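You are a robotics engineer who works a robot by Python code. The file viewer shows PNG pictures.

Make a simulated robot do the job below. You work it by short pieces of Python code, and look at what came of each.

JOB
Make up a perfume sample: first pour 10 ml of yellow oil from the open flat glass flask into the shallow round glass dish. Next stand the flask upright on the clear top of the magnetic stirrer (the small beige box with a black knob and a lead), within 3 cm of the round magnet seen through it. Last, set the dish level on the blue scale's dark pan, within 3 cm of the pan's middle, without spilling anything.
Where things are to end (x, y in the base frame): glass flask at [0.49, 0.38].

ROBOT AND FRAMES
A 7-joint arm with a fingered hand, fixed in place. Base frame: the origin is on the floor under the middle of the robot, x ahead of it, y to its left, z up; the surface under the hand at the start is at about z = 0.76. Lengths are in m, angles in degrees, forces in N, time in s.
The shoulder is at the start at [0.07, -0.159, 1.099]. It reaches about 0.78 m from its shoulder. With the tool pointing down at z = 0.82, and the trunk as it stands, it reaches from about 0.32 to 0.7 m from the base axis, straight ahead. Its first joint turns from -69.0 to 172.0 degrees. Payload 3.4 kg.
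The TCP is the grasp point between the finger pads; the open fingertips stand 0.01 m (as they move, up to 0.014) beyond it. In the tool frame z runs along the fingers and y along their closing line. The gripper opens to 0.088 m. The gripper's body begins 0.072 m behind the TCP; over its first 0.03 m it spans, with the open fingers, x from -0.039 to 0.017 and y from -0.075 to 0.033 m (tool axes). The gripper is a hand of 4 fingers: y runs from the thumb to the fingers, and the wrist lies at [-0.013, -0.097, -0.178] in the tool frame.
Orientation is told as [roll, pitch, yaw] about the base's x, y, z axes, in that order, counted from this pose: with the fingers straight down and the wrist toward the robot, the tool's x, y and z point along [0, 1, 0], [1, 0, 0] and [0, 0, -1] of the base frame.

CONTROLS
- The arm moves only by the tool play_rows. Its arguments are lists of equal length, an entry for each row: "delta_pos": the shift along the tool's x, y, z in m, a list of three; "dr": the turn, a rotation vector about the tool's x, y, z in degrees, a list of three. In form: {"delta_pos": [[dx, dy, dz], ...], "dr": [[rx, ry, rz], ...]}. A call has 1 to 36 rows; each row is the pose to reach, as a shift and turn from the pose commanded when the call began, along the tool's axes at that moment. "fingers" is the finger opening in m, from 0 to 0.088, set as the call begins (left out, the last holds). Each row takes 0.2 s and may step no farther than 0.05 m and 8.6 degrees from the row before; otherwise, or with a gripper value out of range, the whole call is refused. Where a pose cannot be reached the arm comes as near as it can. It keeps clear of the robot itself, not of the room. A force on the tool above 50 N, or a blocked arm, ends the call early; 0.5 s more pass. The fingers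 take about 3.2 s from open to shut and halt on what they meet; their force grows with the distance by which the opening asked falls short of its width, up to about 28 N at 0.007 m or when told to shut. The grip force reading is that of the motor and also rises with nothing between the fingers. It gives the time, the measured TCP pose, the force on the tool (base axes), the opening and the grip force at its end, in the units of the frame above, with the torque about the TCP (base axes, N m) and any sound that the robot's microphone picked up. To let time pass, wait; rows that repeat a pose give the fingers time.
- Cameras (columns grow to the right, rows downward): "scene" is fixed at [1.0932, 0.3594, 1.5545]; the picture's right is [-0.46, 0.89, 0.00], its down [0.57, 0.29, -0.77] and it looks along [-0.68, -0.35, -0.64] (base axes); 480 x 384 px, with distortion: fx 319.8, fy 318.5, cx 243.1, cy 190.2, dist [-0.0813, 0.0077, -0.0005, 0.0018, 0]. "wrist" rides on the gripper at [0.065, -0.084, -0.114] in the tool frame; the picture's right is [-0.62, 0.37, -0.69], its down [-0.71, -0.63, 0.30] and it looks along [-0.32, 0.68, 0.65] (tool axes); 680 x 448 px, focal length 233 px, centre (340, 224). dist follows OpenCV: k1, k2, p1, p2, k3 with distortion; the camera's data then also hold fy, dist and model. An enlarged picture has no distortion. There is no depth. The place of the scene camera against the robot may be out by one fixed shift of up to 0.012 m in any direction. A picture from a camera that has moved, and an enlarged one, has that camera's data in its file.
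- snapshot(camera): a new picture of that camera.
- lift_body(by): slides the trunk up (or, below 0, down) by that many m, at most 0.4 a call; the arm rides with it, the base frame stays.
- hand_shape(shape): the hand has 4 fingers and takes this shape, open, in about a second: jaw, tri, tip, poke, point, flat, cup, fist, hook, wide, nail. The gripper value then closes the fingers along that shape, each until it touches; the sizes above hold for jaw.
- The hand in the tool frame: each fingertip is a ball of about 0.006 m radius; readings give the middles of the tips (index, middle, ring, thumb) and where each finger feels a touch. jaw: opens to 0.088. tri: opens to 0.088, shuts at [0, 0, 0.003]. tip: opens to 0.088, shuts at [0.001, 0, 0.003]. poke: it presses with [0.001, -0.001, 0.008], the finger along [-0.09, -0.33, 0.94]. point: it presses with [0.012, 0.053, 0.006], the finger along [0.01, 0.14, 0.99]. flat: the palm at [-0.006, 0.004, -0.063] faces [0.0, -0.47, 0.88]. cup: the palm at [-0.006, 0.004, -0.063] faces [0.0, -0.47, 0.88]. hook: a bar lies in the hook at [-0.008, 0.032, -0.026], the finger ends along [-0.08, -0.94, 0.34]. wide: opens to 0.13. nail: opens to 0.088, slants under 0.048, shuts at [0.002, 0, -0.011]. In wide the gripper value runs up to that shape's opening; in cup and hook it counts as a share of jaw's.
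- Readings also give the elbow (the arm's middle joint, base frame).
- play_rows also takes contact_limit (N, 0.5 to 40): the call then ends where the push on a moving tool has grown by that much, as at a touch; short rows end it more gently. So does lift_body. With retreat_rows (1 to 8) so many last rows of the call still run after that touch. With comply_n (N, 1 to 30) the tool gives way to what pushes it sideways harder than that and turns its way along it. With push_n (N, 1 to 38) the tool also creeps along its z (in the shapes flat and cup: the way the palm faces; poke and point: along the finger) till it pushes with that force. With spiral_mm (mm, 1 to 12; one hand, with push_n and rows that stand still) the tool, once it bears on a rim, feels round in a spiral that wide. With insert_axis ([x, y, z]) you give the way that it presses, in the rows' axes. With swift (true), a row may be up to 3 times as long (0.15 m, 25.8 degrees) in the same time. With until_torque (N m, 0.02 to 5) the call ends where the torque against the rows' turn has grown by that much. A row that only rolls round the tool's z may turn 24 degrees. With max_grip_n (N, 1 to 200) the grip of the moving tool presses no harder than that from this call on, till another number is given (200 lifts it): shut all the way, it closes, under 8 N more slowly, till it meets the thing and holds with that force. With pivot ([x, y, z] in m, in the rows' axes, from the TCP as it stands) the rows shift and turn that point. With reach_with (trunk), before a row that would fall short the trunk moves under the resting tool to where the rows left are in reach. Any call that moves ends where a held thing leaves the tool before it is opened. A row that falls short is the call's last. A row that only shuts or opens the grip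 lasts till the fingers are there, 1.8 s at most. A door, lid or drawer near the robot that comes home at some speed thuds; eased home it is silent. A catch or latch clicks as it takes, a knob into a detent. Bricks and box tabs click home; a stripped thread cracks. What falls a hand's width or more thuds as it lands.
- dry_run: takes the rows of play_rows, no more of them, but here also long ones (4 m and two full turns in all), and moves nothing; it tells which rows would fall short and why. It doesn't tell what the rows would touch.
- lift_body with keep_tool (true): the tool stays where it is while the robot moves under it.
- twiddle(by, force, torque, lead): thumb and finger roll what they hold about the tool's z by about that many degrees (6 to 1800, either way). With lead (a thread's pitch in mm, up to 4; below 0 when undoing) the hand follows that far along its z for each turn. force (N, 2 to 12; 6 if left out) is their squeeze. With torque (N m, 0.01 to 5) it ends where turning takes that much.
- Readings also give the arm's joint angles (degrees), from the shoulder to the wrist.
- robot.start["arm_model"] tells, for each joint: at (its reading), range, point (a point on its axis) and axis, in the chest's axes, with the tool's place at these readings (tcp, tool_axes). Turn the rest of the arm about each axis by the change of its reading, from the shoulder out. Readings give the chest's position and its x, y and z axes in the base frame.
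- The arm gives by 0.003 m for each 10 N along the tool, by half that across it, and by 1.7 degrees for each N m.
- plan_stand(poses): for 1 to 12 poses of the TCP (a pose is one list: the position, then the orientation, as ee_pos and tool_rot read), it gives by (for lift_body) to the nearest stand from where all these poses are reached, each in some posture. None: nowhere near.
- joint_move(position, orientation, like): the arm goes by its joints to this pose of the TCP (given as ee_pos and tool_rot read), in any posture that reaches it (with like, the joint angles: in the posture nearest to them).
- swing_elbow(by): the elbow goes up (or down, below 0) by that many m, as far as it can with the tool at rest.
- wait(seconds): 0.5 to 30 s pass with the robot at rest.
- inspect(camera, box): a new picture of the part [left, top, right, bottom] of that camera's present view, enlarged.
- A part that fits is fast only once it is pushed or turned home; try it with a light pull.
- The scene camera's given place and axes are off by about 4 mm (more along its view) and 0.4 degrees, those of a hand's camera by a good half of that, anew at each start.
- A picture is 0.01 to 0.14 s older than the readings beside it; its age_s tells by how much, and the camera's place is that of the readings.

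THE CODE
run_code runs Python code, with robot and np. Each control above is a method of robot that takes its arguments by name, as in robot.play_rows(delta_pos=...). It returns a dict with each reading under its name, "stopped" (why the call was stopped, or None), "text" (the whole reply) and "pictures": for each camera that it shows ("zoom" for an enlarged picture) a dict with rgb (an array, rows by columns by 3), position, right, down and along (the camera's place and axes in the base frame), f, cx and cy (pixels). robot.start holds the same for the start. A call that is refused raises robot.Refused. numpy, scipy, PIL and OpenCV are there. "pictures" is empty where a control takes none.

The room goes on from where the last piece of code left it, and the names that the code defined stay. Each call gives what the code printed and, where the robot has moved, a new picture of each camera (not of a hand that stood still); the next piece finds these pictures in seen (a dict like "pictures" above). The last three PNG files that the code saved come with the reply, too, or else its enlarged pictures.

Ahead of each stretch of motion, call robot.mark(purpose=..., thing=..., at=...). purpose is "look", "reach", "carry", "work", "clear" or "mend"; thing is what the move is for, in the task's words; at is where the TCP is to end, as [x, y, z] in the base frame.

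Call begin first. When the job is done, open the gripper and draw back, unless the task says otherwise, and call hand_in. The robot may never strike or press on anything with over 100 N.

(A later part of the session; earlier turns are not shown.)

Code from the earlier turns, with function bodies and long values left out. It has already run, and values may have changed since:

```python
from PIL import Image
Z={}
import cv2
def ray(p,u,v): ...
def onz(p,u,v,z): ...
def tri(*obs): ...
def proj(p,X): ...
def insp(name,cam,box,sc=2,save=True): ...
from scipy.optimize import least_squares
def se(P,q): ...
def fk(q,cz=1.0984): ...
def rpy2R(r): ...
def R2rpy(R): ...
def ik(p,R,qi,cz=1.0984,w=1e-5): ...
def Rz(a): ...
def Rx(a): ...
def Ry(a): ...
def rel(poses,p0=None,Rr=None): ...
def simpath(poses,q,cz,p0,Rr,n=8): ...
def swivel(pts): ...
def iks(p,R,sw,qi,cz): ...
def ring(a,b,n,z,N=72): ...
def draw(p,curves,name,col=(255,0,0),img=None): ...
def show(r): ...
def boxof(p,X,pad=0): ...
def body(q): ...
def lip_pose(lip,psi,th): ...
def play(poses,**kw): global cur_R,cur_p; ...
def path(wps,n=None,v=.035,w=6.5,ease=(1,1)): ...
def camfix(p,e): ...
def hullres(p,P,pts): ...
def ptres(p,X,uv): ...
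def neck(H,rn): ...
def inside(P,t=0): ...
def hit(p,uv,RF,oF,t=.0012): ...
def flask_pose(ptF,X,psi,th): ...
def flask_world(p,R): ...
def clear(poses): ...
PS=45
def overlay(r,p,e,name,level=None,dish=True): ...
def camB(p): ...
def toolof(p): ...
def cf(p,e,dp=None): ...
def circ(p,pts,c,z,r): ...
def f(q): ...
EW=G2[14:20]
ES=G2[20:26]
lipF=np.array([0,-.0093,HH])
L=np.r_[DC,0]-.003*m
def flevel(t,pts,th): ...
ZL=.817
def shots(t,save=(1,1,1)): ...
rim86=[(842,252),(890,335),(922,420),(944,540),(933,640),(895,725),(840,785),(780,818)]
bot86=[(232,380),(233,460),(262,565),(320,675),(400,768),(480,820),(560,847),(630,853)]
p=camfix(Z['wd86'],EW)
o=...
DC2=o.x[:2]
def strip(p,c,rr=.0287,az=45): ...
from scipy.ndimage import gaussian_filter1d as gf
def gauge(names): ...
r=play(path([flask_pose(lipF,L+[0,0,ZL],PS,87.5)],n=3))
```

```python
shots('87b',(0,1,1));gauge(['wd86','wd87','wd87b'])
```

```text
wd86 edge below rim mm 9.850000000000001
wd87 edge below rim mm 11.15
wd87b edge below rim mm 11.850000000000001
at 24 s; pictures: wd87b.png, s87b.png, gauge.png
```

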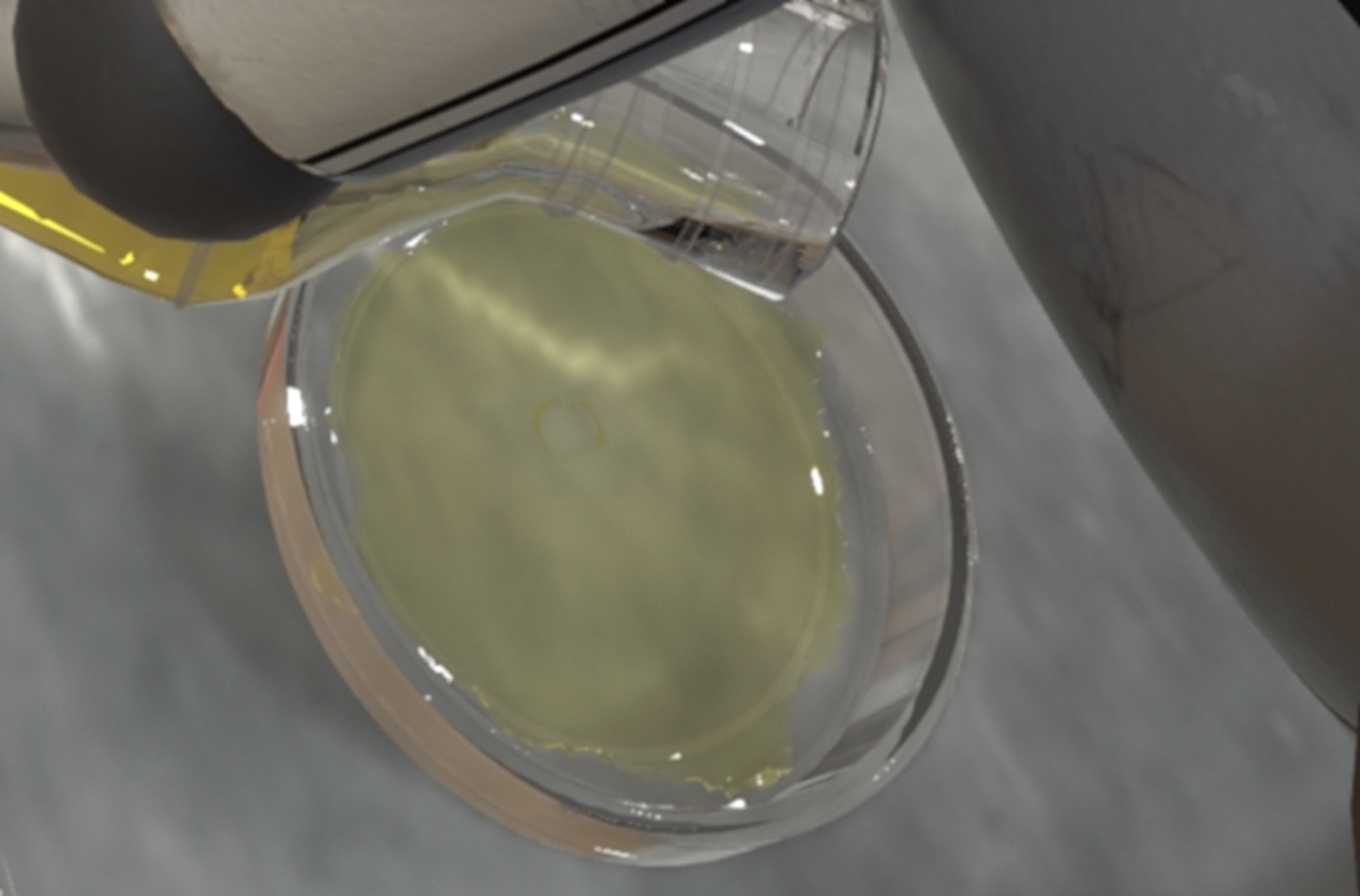

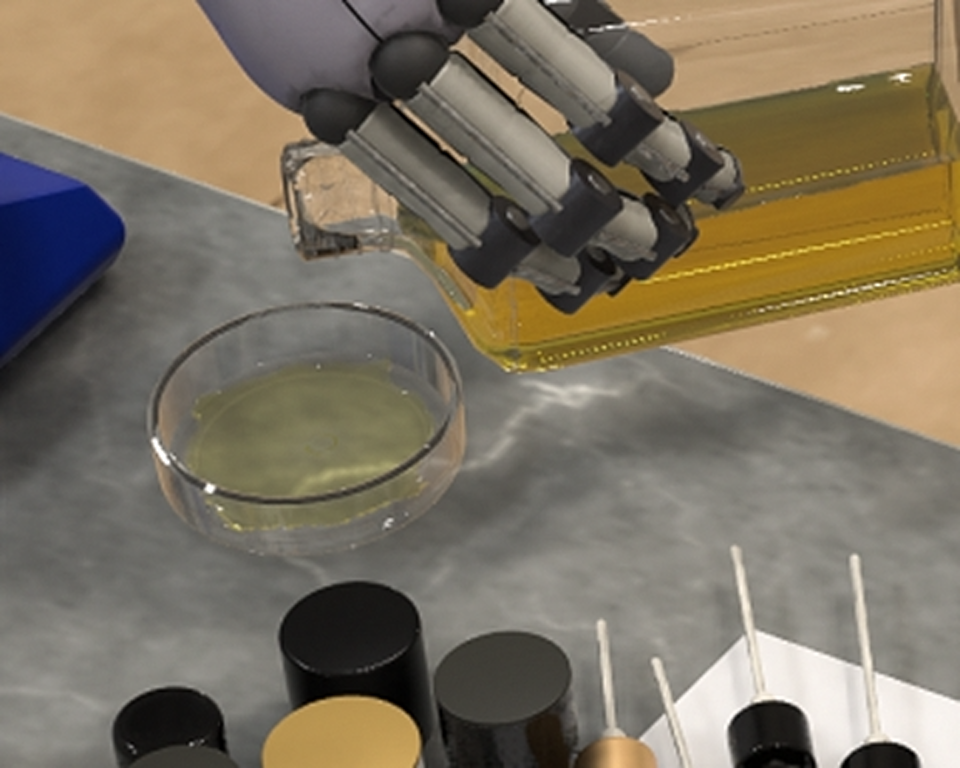

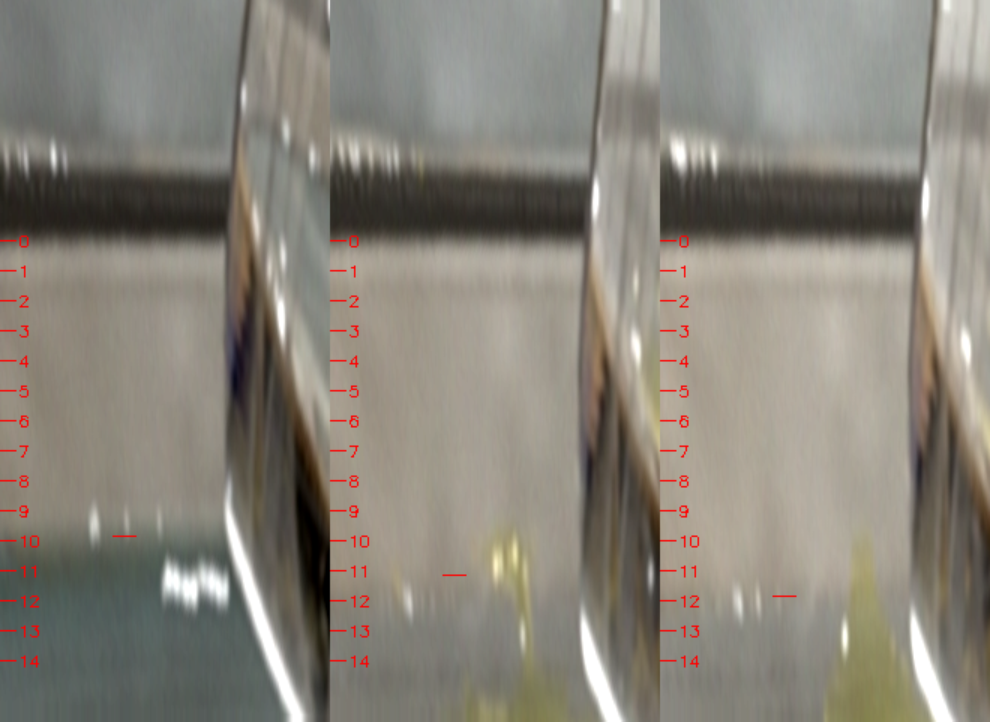

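```python
r=robot.wait(seconds=2);print(r['time_s'],r['tool_rot'],r.get('mean force'),r['ft_force'])
shots('87c',(1,1,1))
```

```text
25.8 [40.0, -1.5, 46.6] [0.03, 0.03, -2.59] [-1.0, 0.3, -3.1]
at 26 s; pictures: scene, wrist, wd87c.png, wa87c.png, s87c.png
```

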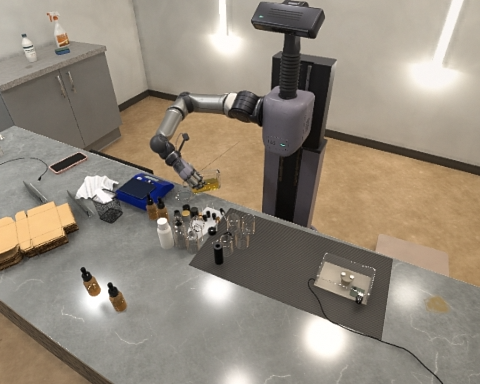

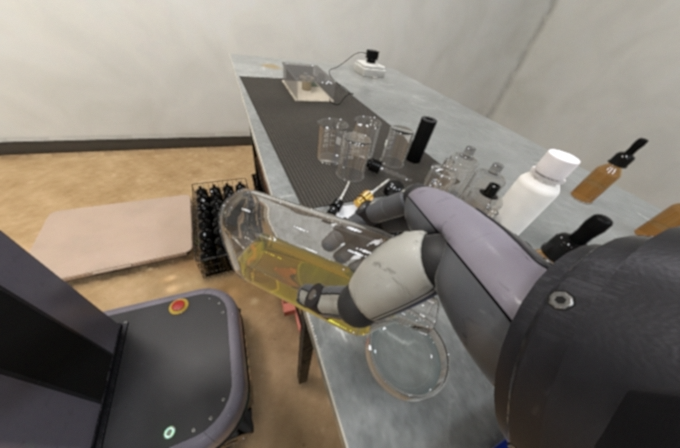

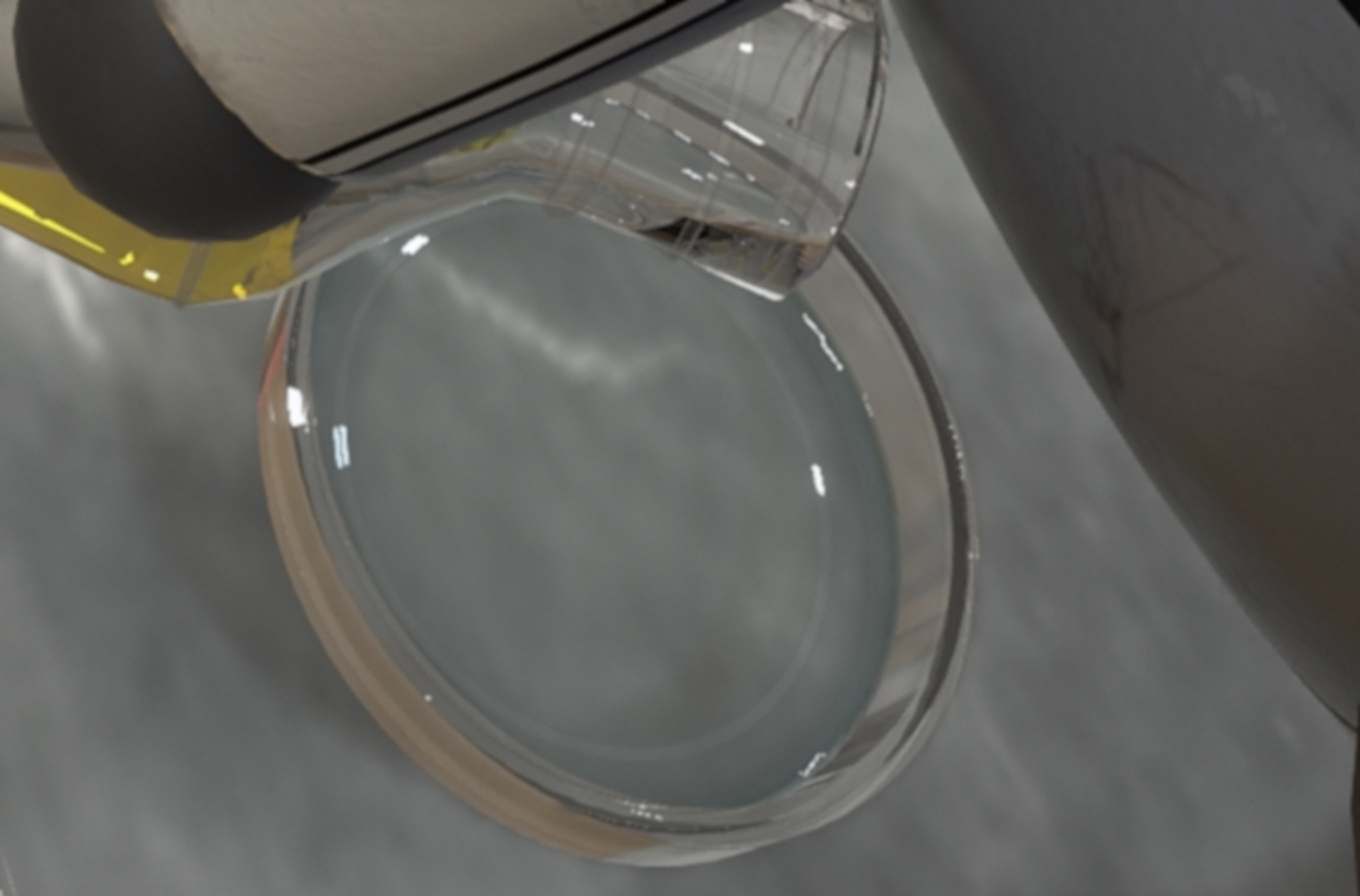

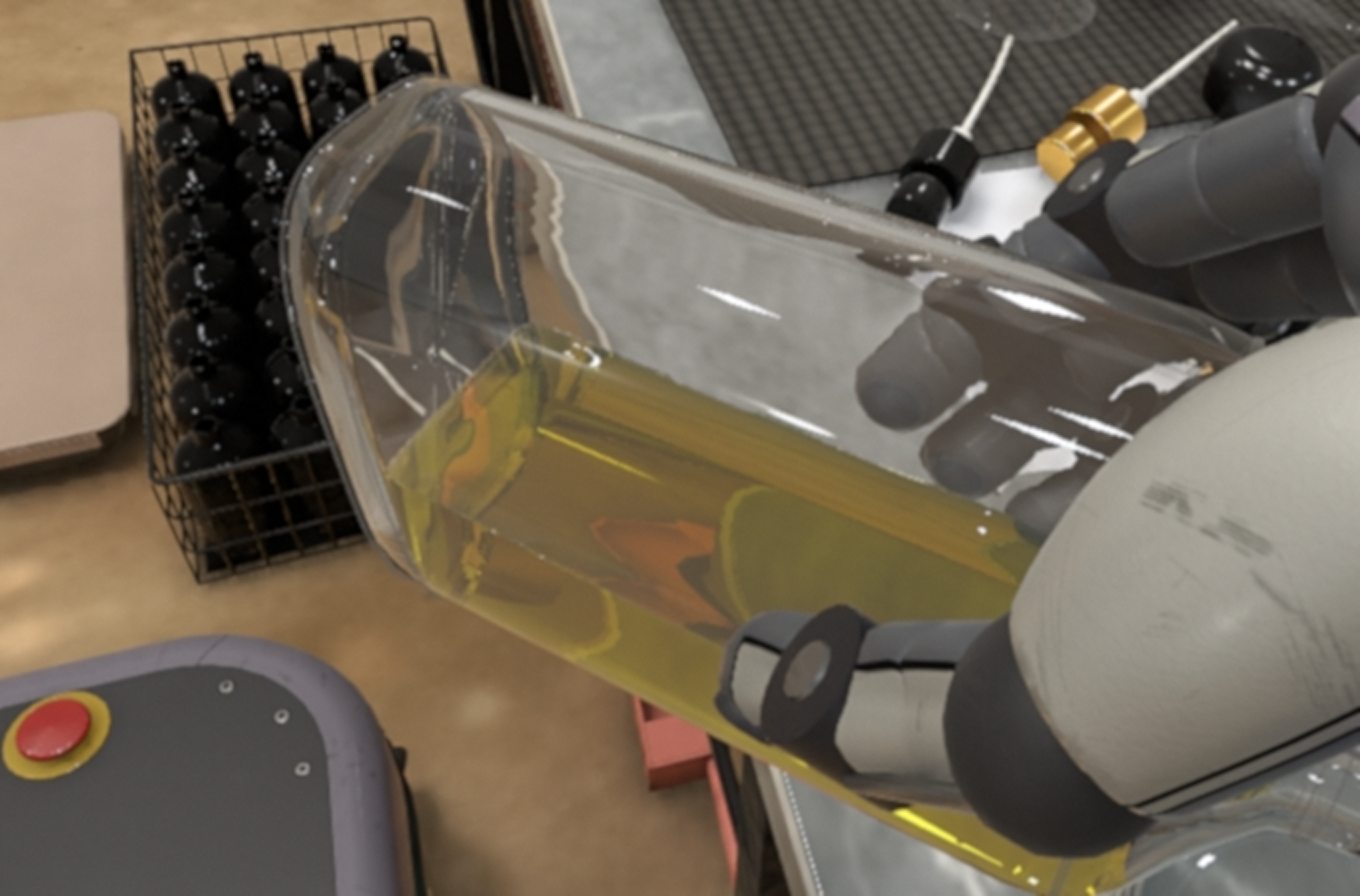

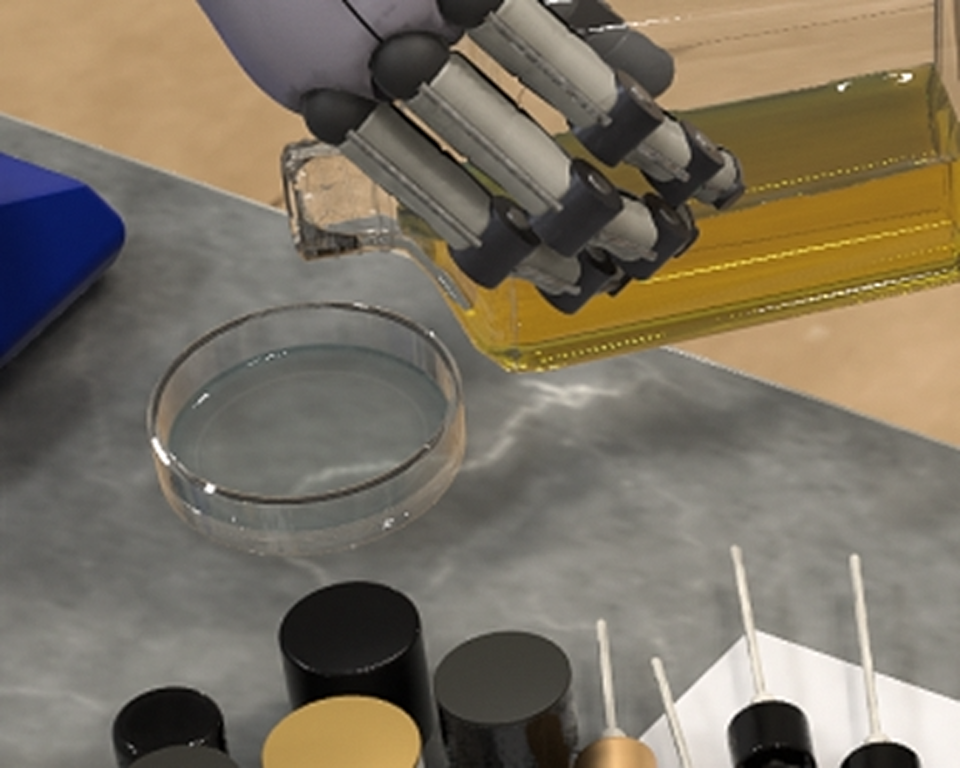

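```python
insp('sF87','scene',[178,168,228,208],save=False)
r=play(path([flask_pose(lipF,L+[0,0,ZL],PS,88.7)],n=4));print(r['time_s'],r['tool_rot'])
shots('88a',(0,0,1))
r=robot.wait(seconds=2);print(r['time_s'],r['tool_rot'],r.get('mean force'),r.get('sound'))
shots('88b',(0,1,0));gauge(['wd86','wd87c','wd88a','wd88b'])
```

```text
26.7 [40.9, -1.5, 46.5]
29.2 [40.9, -1.5, 46.5] [0.03, 0.21, -2.56] None
wd86 edge below rim mm 9.850000000000001
wd87c edge below rim mm 9.850000000000001
wd88a edge below rim mm 9.850000000000001
wd88b edge below rim mm 9.8
at 29 s; pictures: scene, wrist, s88a.png, wd88b.png, gauge.png
```

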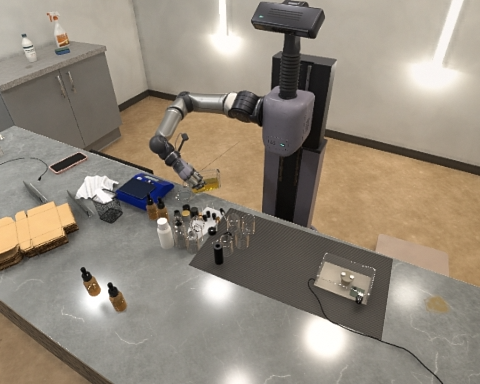

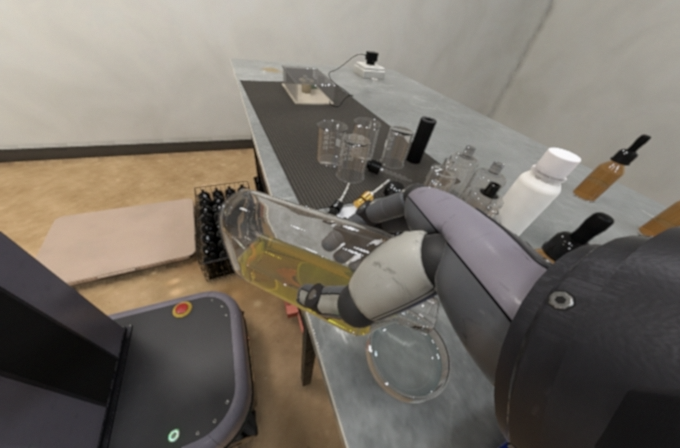

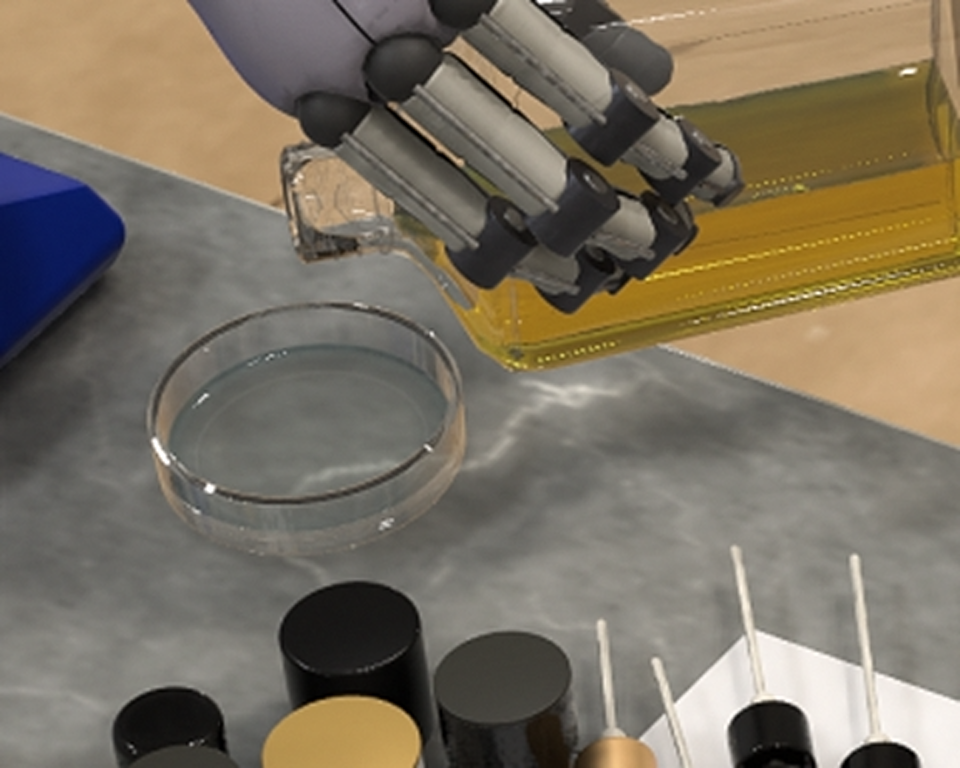

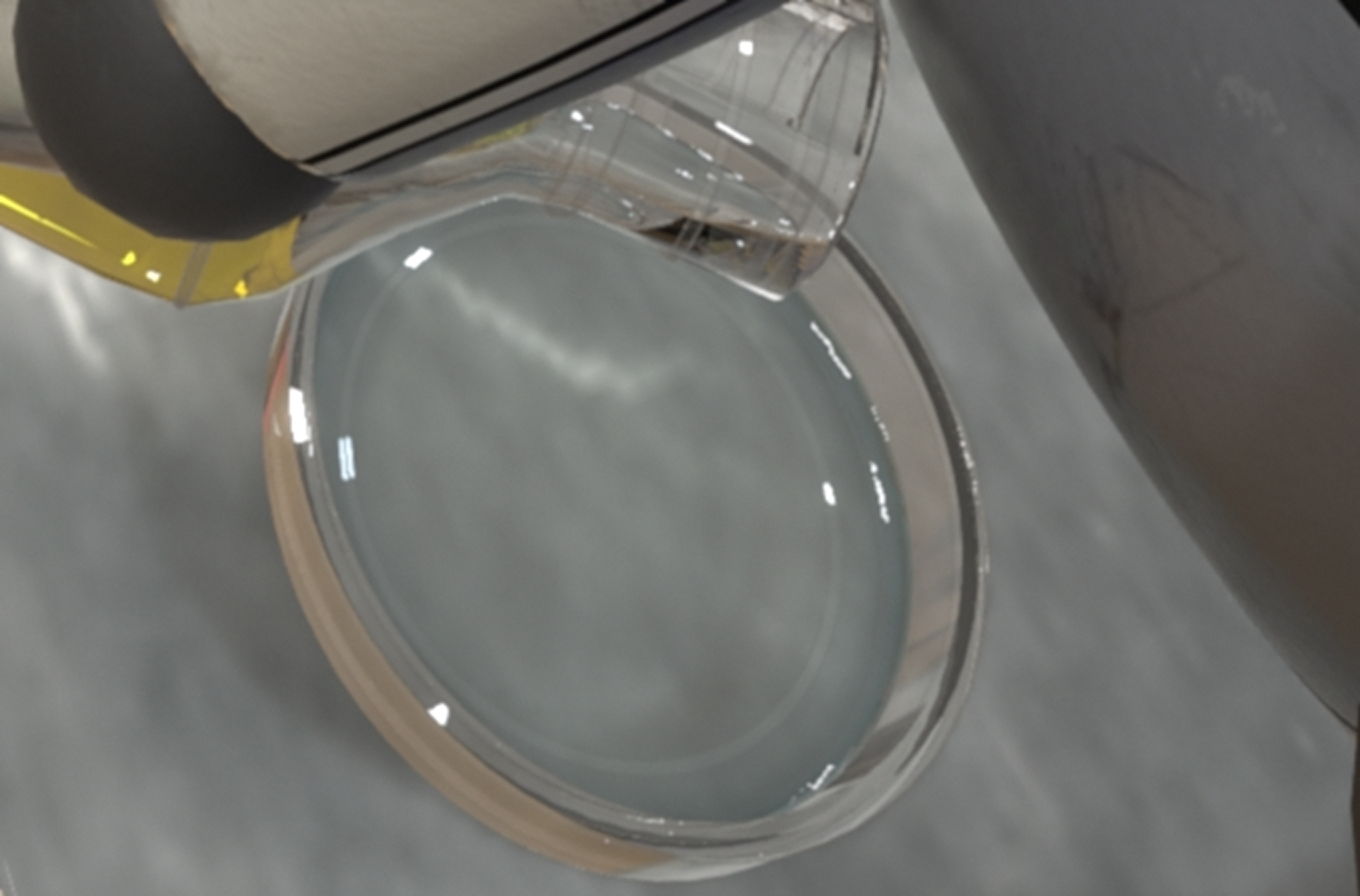

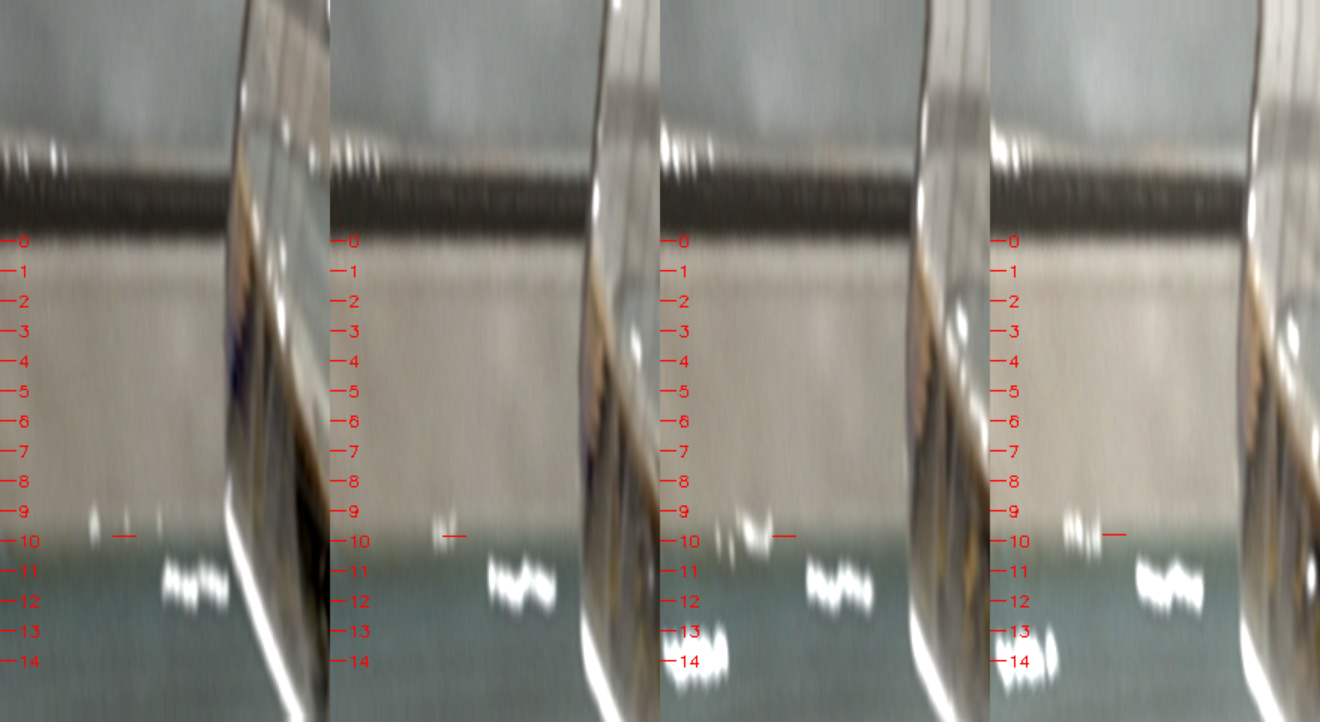

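```python
def yellow(n):
    p=camfix(Z[n],EW);uv=proj(p,np.vstack([ring(k,k,2,.765,24)+np.r_[DC2,0] for k in(.005,.01,.014)])).astype(int)
    c=np.median(p['rgb'][uv[:,1],uv[:,0]].astype(float),0);return c[0]-c[2]
print([yellow(n) for n in('wd86','wd87','wd87b','wd88b')])
TH=88.7
for i in range(3):
    TH+=1.2;t='%d'%round(TH*10)
    r=play(path([flask_pose(lipF,L+[0,0,ZL],PS,TH)],n=6))
    shots(t,(1,1,1));y=yellow('wd'+t);print(t,r['time_s'],r['tool_rot'],y,r.get('sound'))
    if y>4: break
```

```text
[np.float64(-1.0), np.float64(46.0), np.float64(32.5), np.float64(-0.5)]
899 30.6 [41.8, -1.6, 46.6] 0.0 None
911 34.2 [43.5, -1.6, 46.5] 11.5 None
at 37 s; pictures: scene, wrist, wd911.png, wa911.png, s911.png
```

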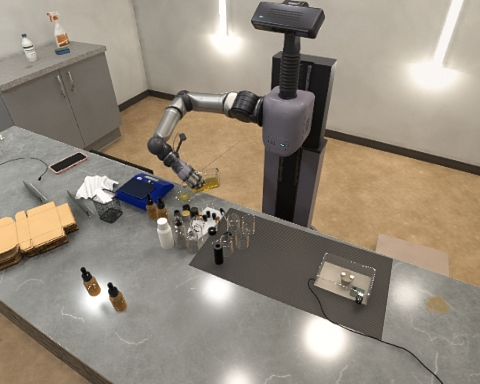

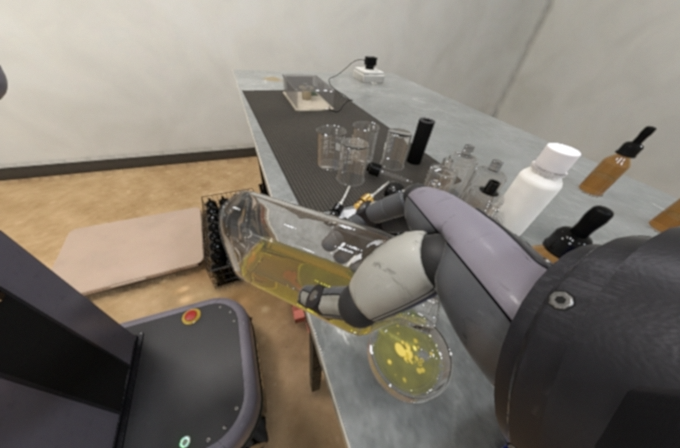

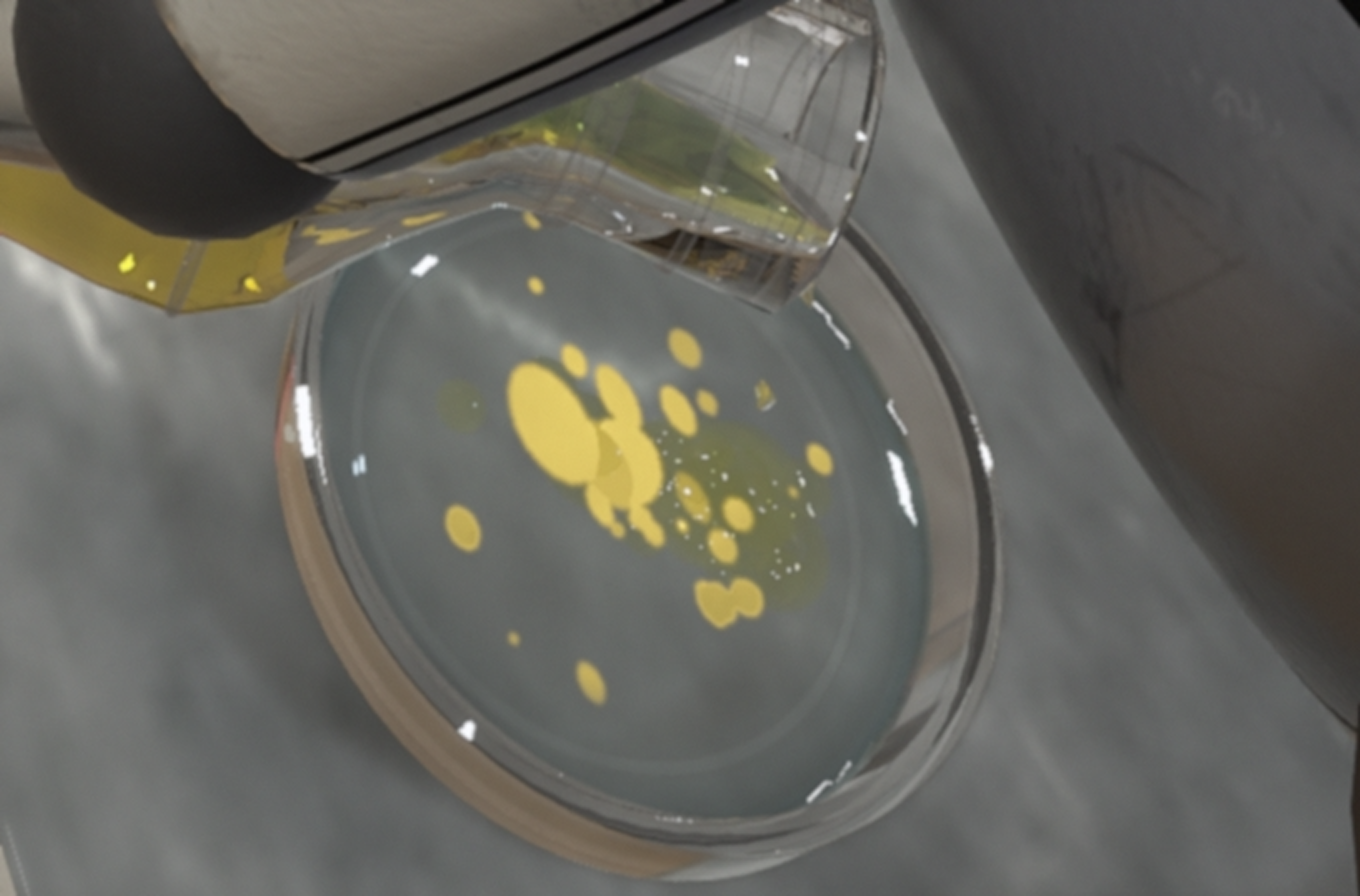

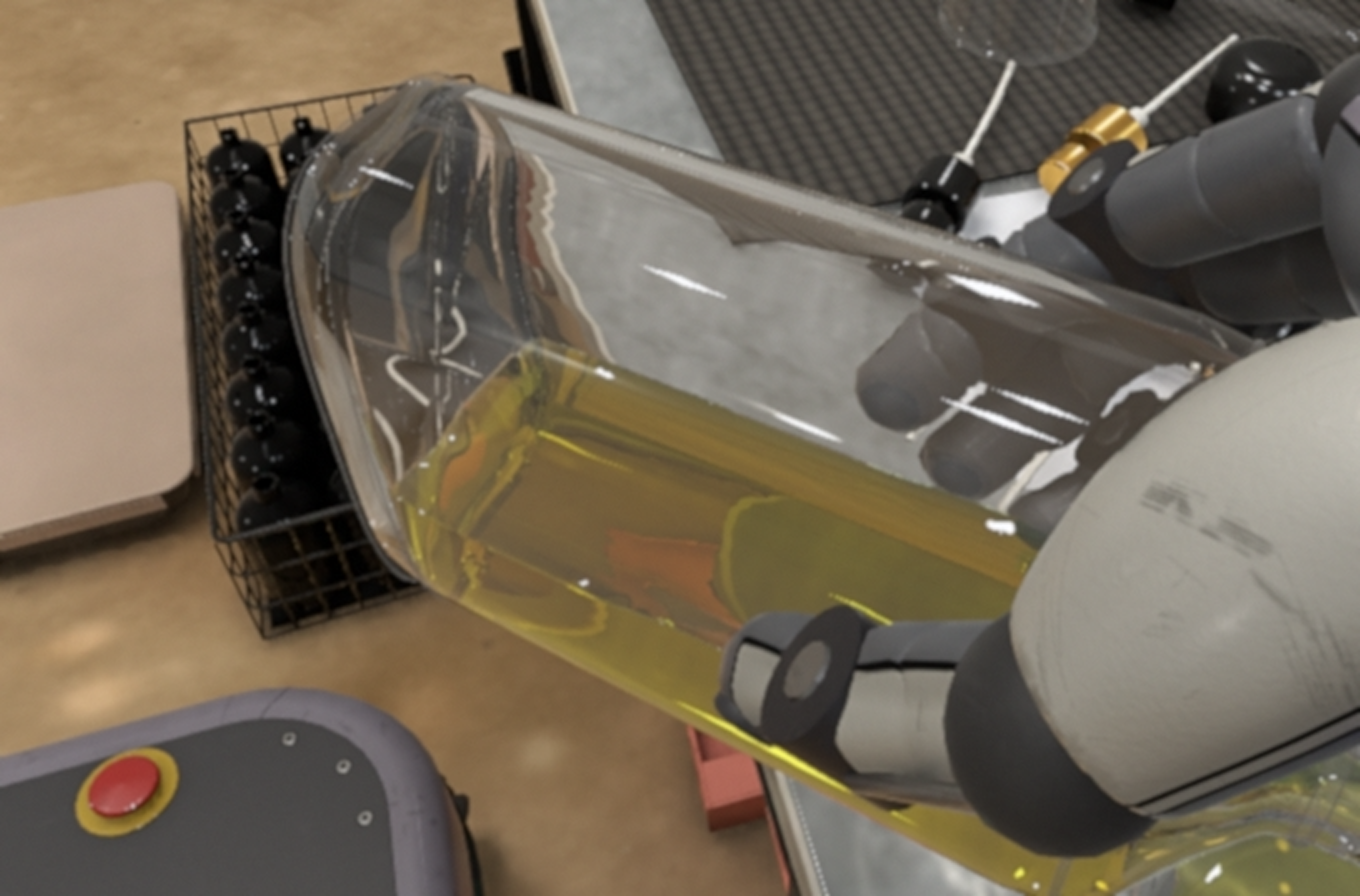

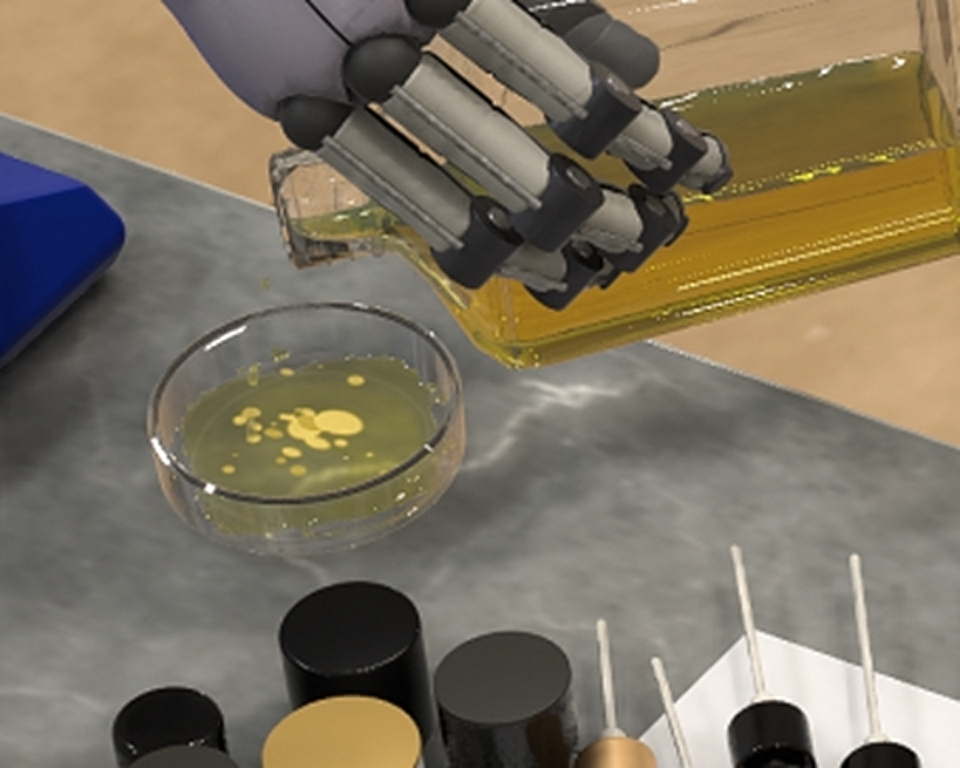

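```python
shots('911b',(0,1,1));gauge(['wd88b','wd899','wd911','wd911b'])
p=camfix(Z['wd911'],EW);print((onz(p,740,500,.764)-np.r_[DC2,0])@Rz(PS))
```

```text
wd88b edge below rim mm 9.8
wd899 edge below rim mm 9.75
wd911 edge below rim mm 9.8
wd911b edge below rim mm 10.200000000000001
[ 0.0019 -0.0109  0.764 ]
at 43 s; pictures: wd911b.png, s911b.png, gauge.png
```

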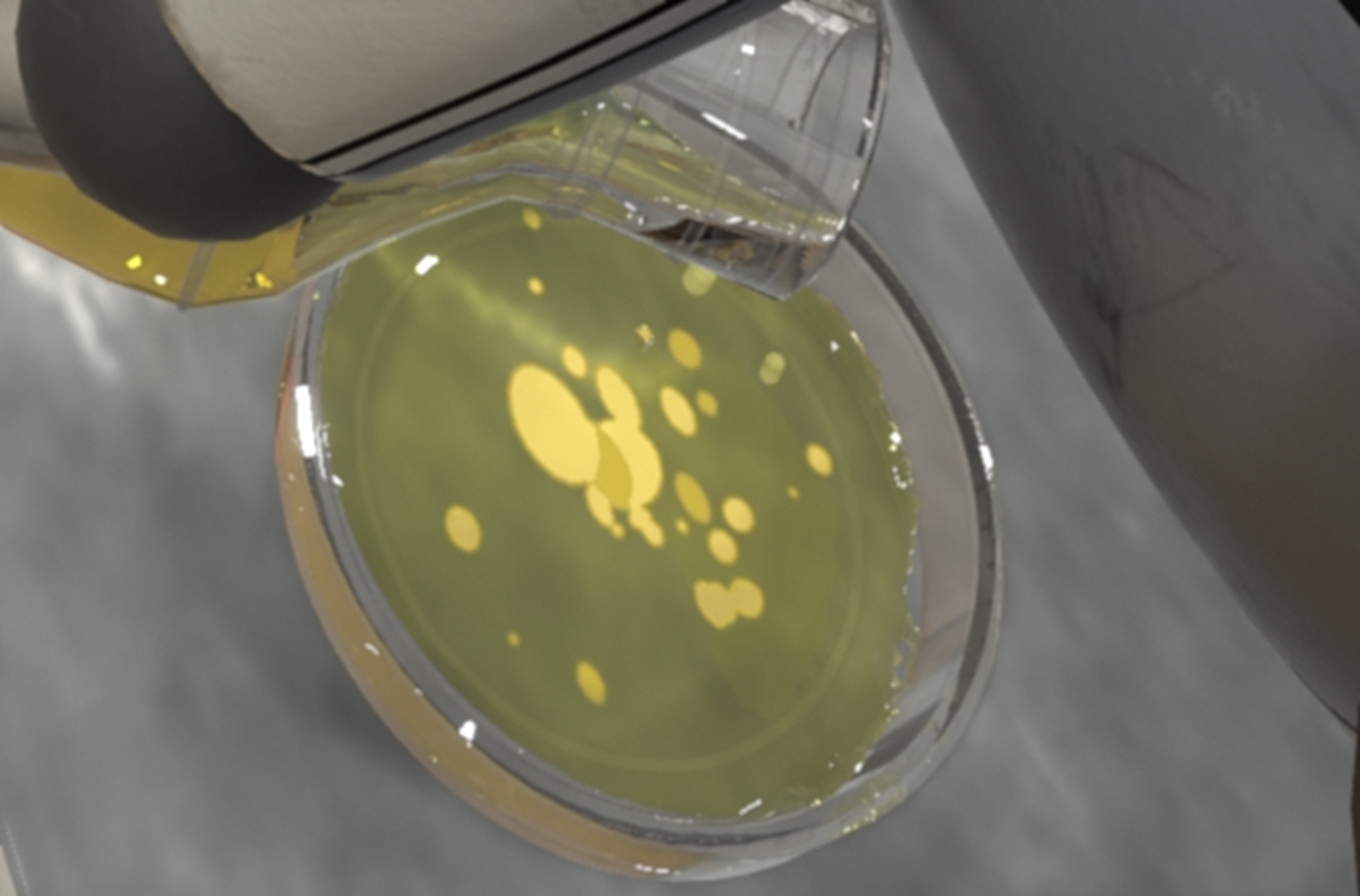

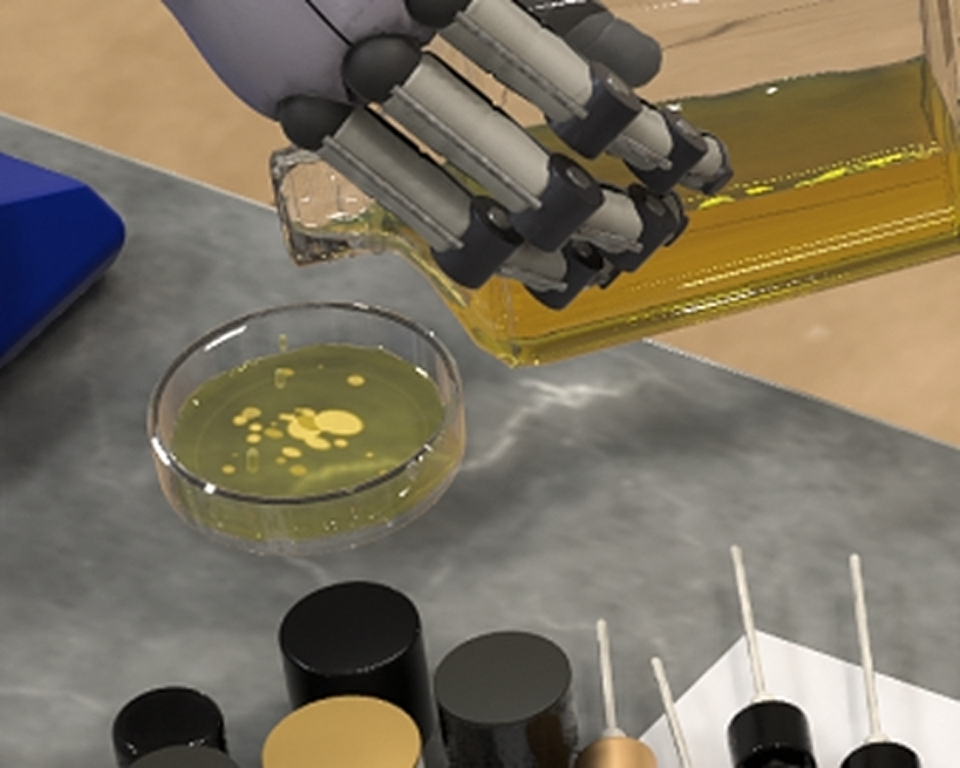

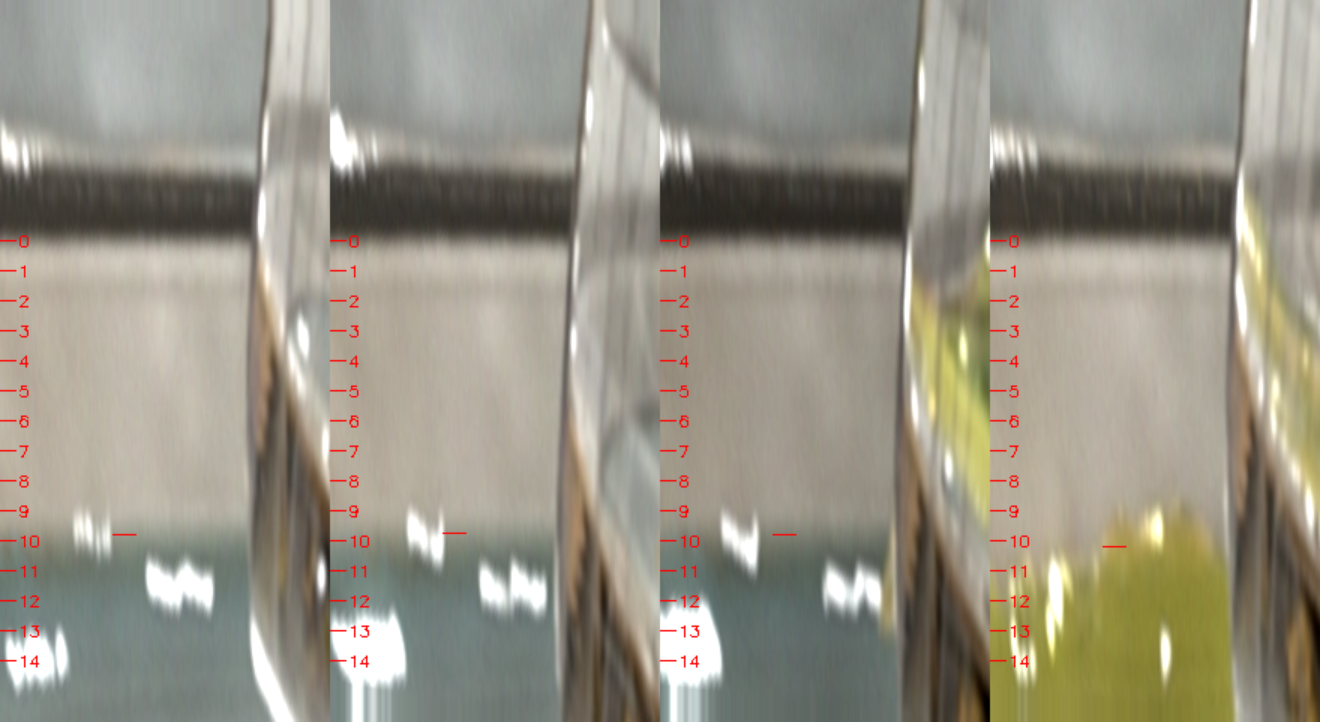

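```python
shots('911c',(0,1,1));gauge(['wd88b','wd911b','wd911c'])
for a,b in(((555,423),(340,422)),((463,528),(356,380)),((819,459),(229,469)),((591,682),(288,372))):
    print(tri((camfix(Z['wd911b'],EW),*a),(camfix(Z['s911b'],ES),*b)))
```

```text
wd88b edge below rim mm 9.8
wd911b edge below rim mm 10.200000000000001
wd911c edge below rim mm 9.950000000000001
(array([ 0.3852, -0.2549,  0.7667]), [0.0, 0.0])
(array([ 0.373 , -0.2594,  0.7666]), [0.0001, 0.0001])
(array([ 0.4067, -0.266 ,  0.7666]), [0.0002, 0.0002])
(array([ 0.3771, -0.2731,  0.7665]), [0.0, 0.0])
at 43 s; pictures: wd911c.png, s911c.png, gauge.png
```

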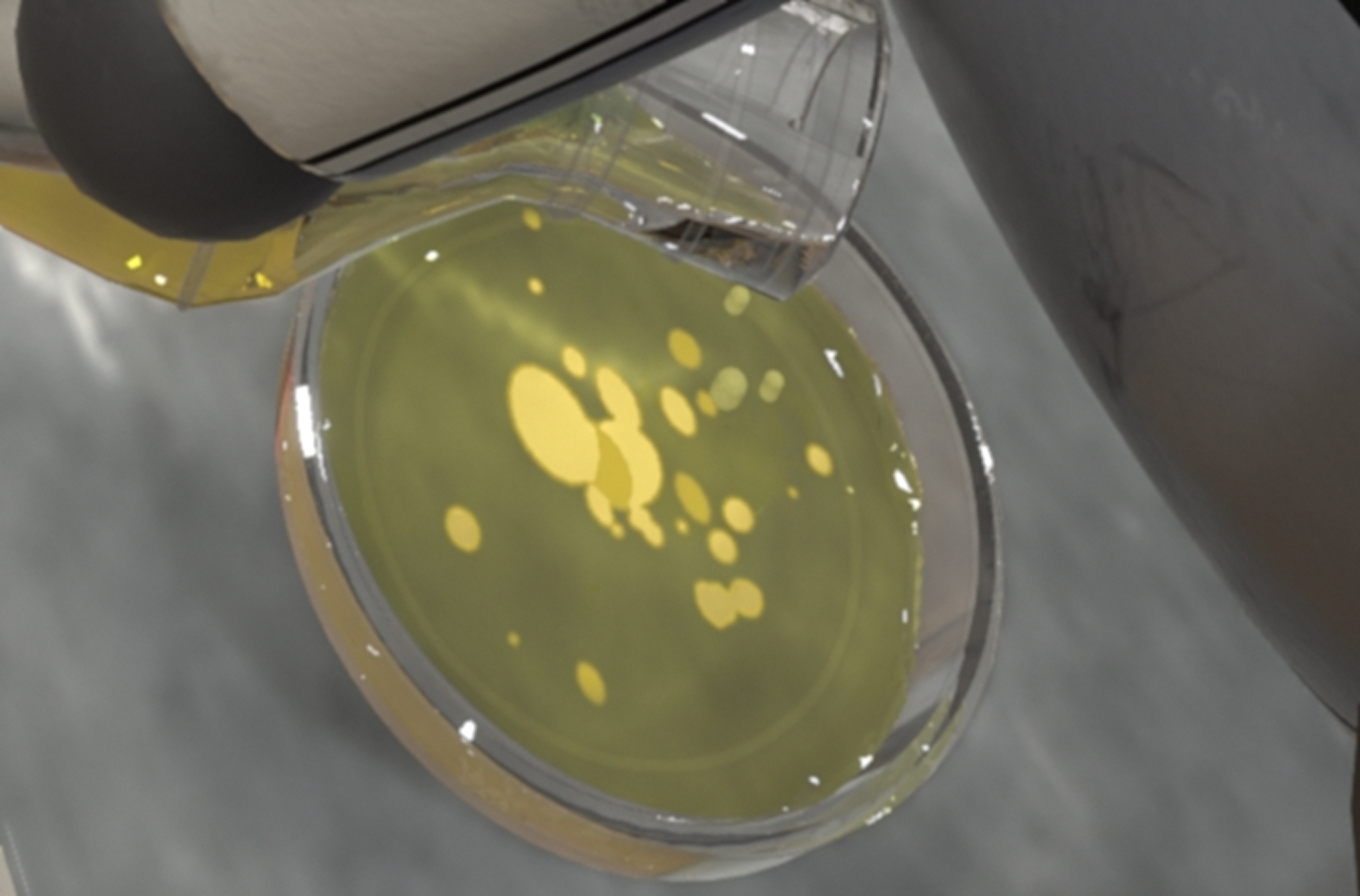

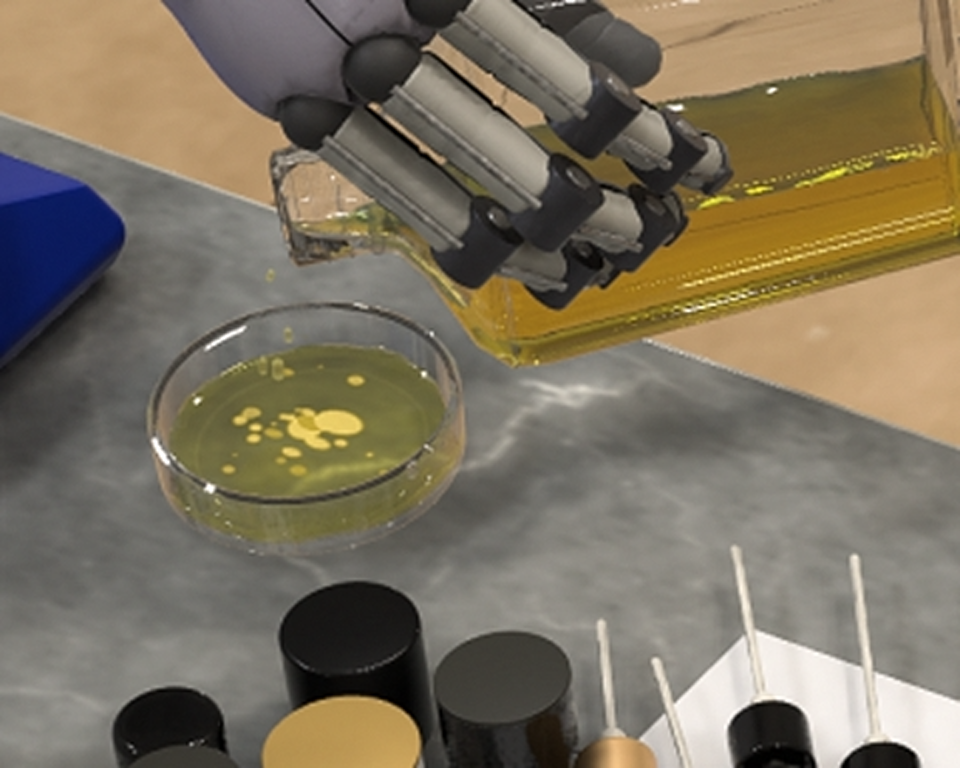

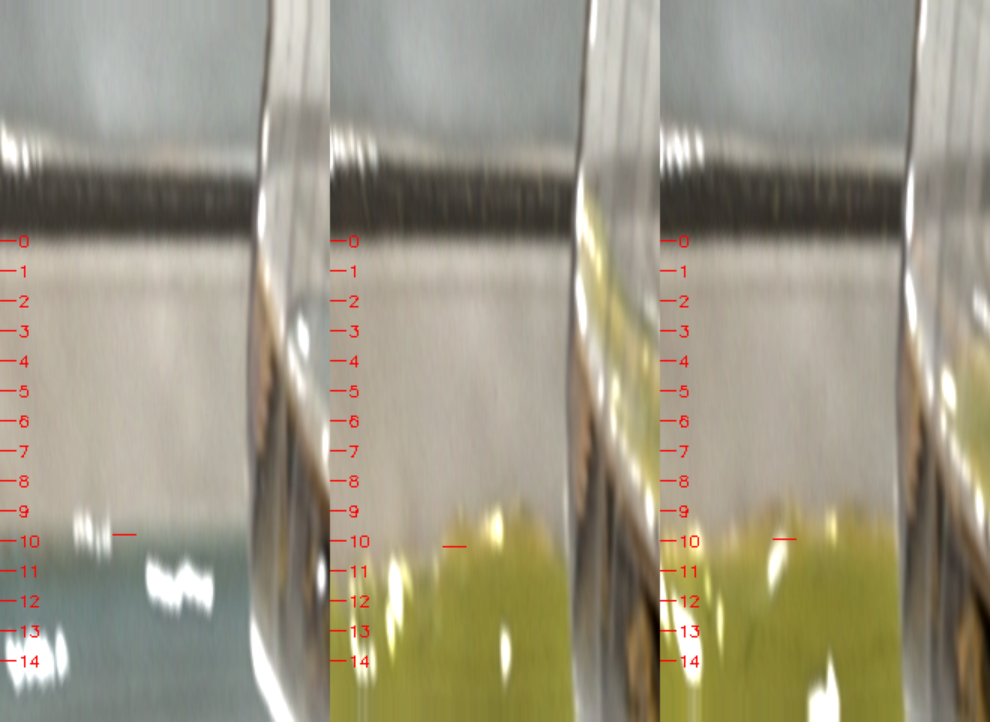

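```python
r=robot.wait(seconds=3);print(r['time_s'],r['tool_rot'],r.get('mean force'),r.get('sound'))
shots('911d',(0,1,1));gauge(['wd88b','wd911b','wd911c','wd911d'])
```

```text
46.3 [43.5, -1.6, 46.5] [0.1, -0.1, -2.74] None
wd88b edge below rim mm 9.8
wd911b edge below rim mm 10.200000000000001
wd911c edge below rim mm 9.950000000000001
wd911d edge below rim mm 9.600000000000001
at 49 s; pictures: scene, wrist, wd911d.png, s911d.png, gauge.png
```

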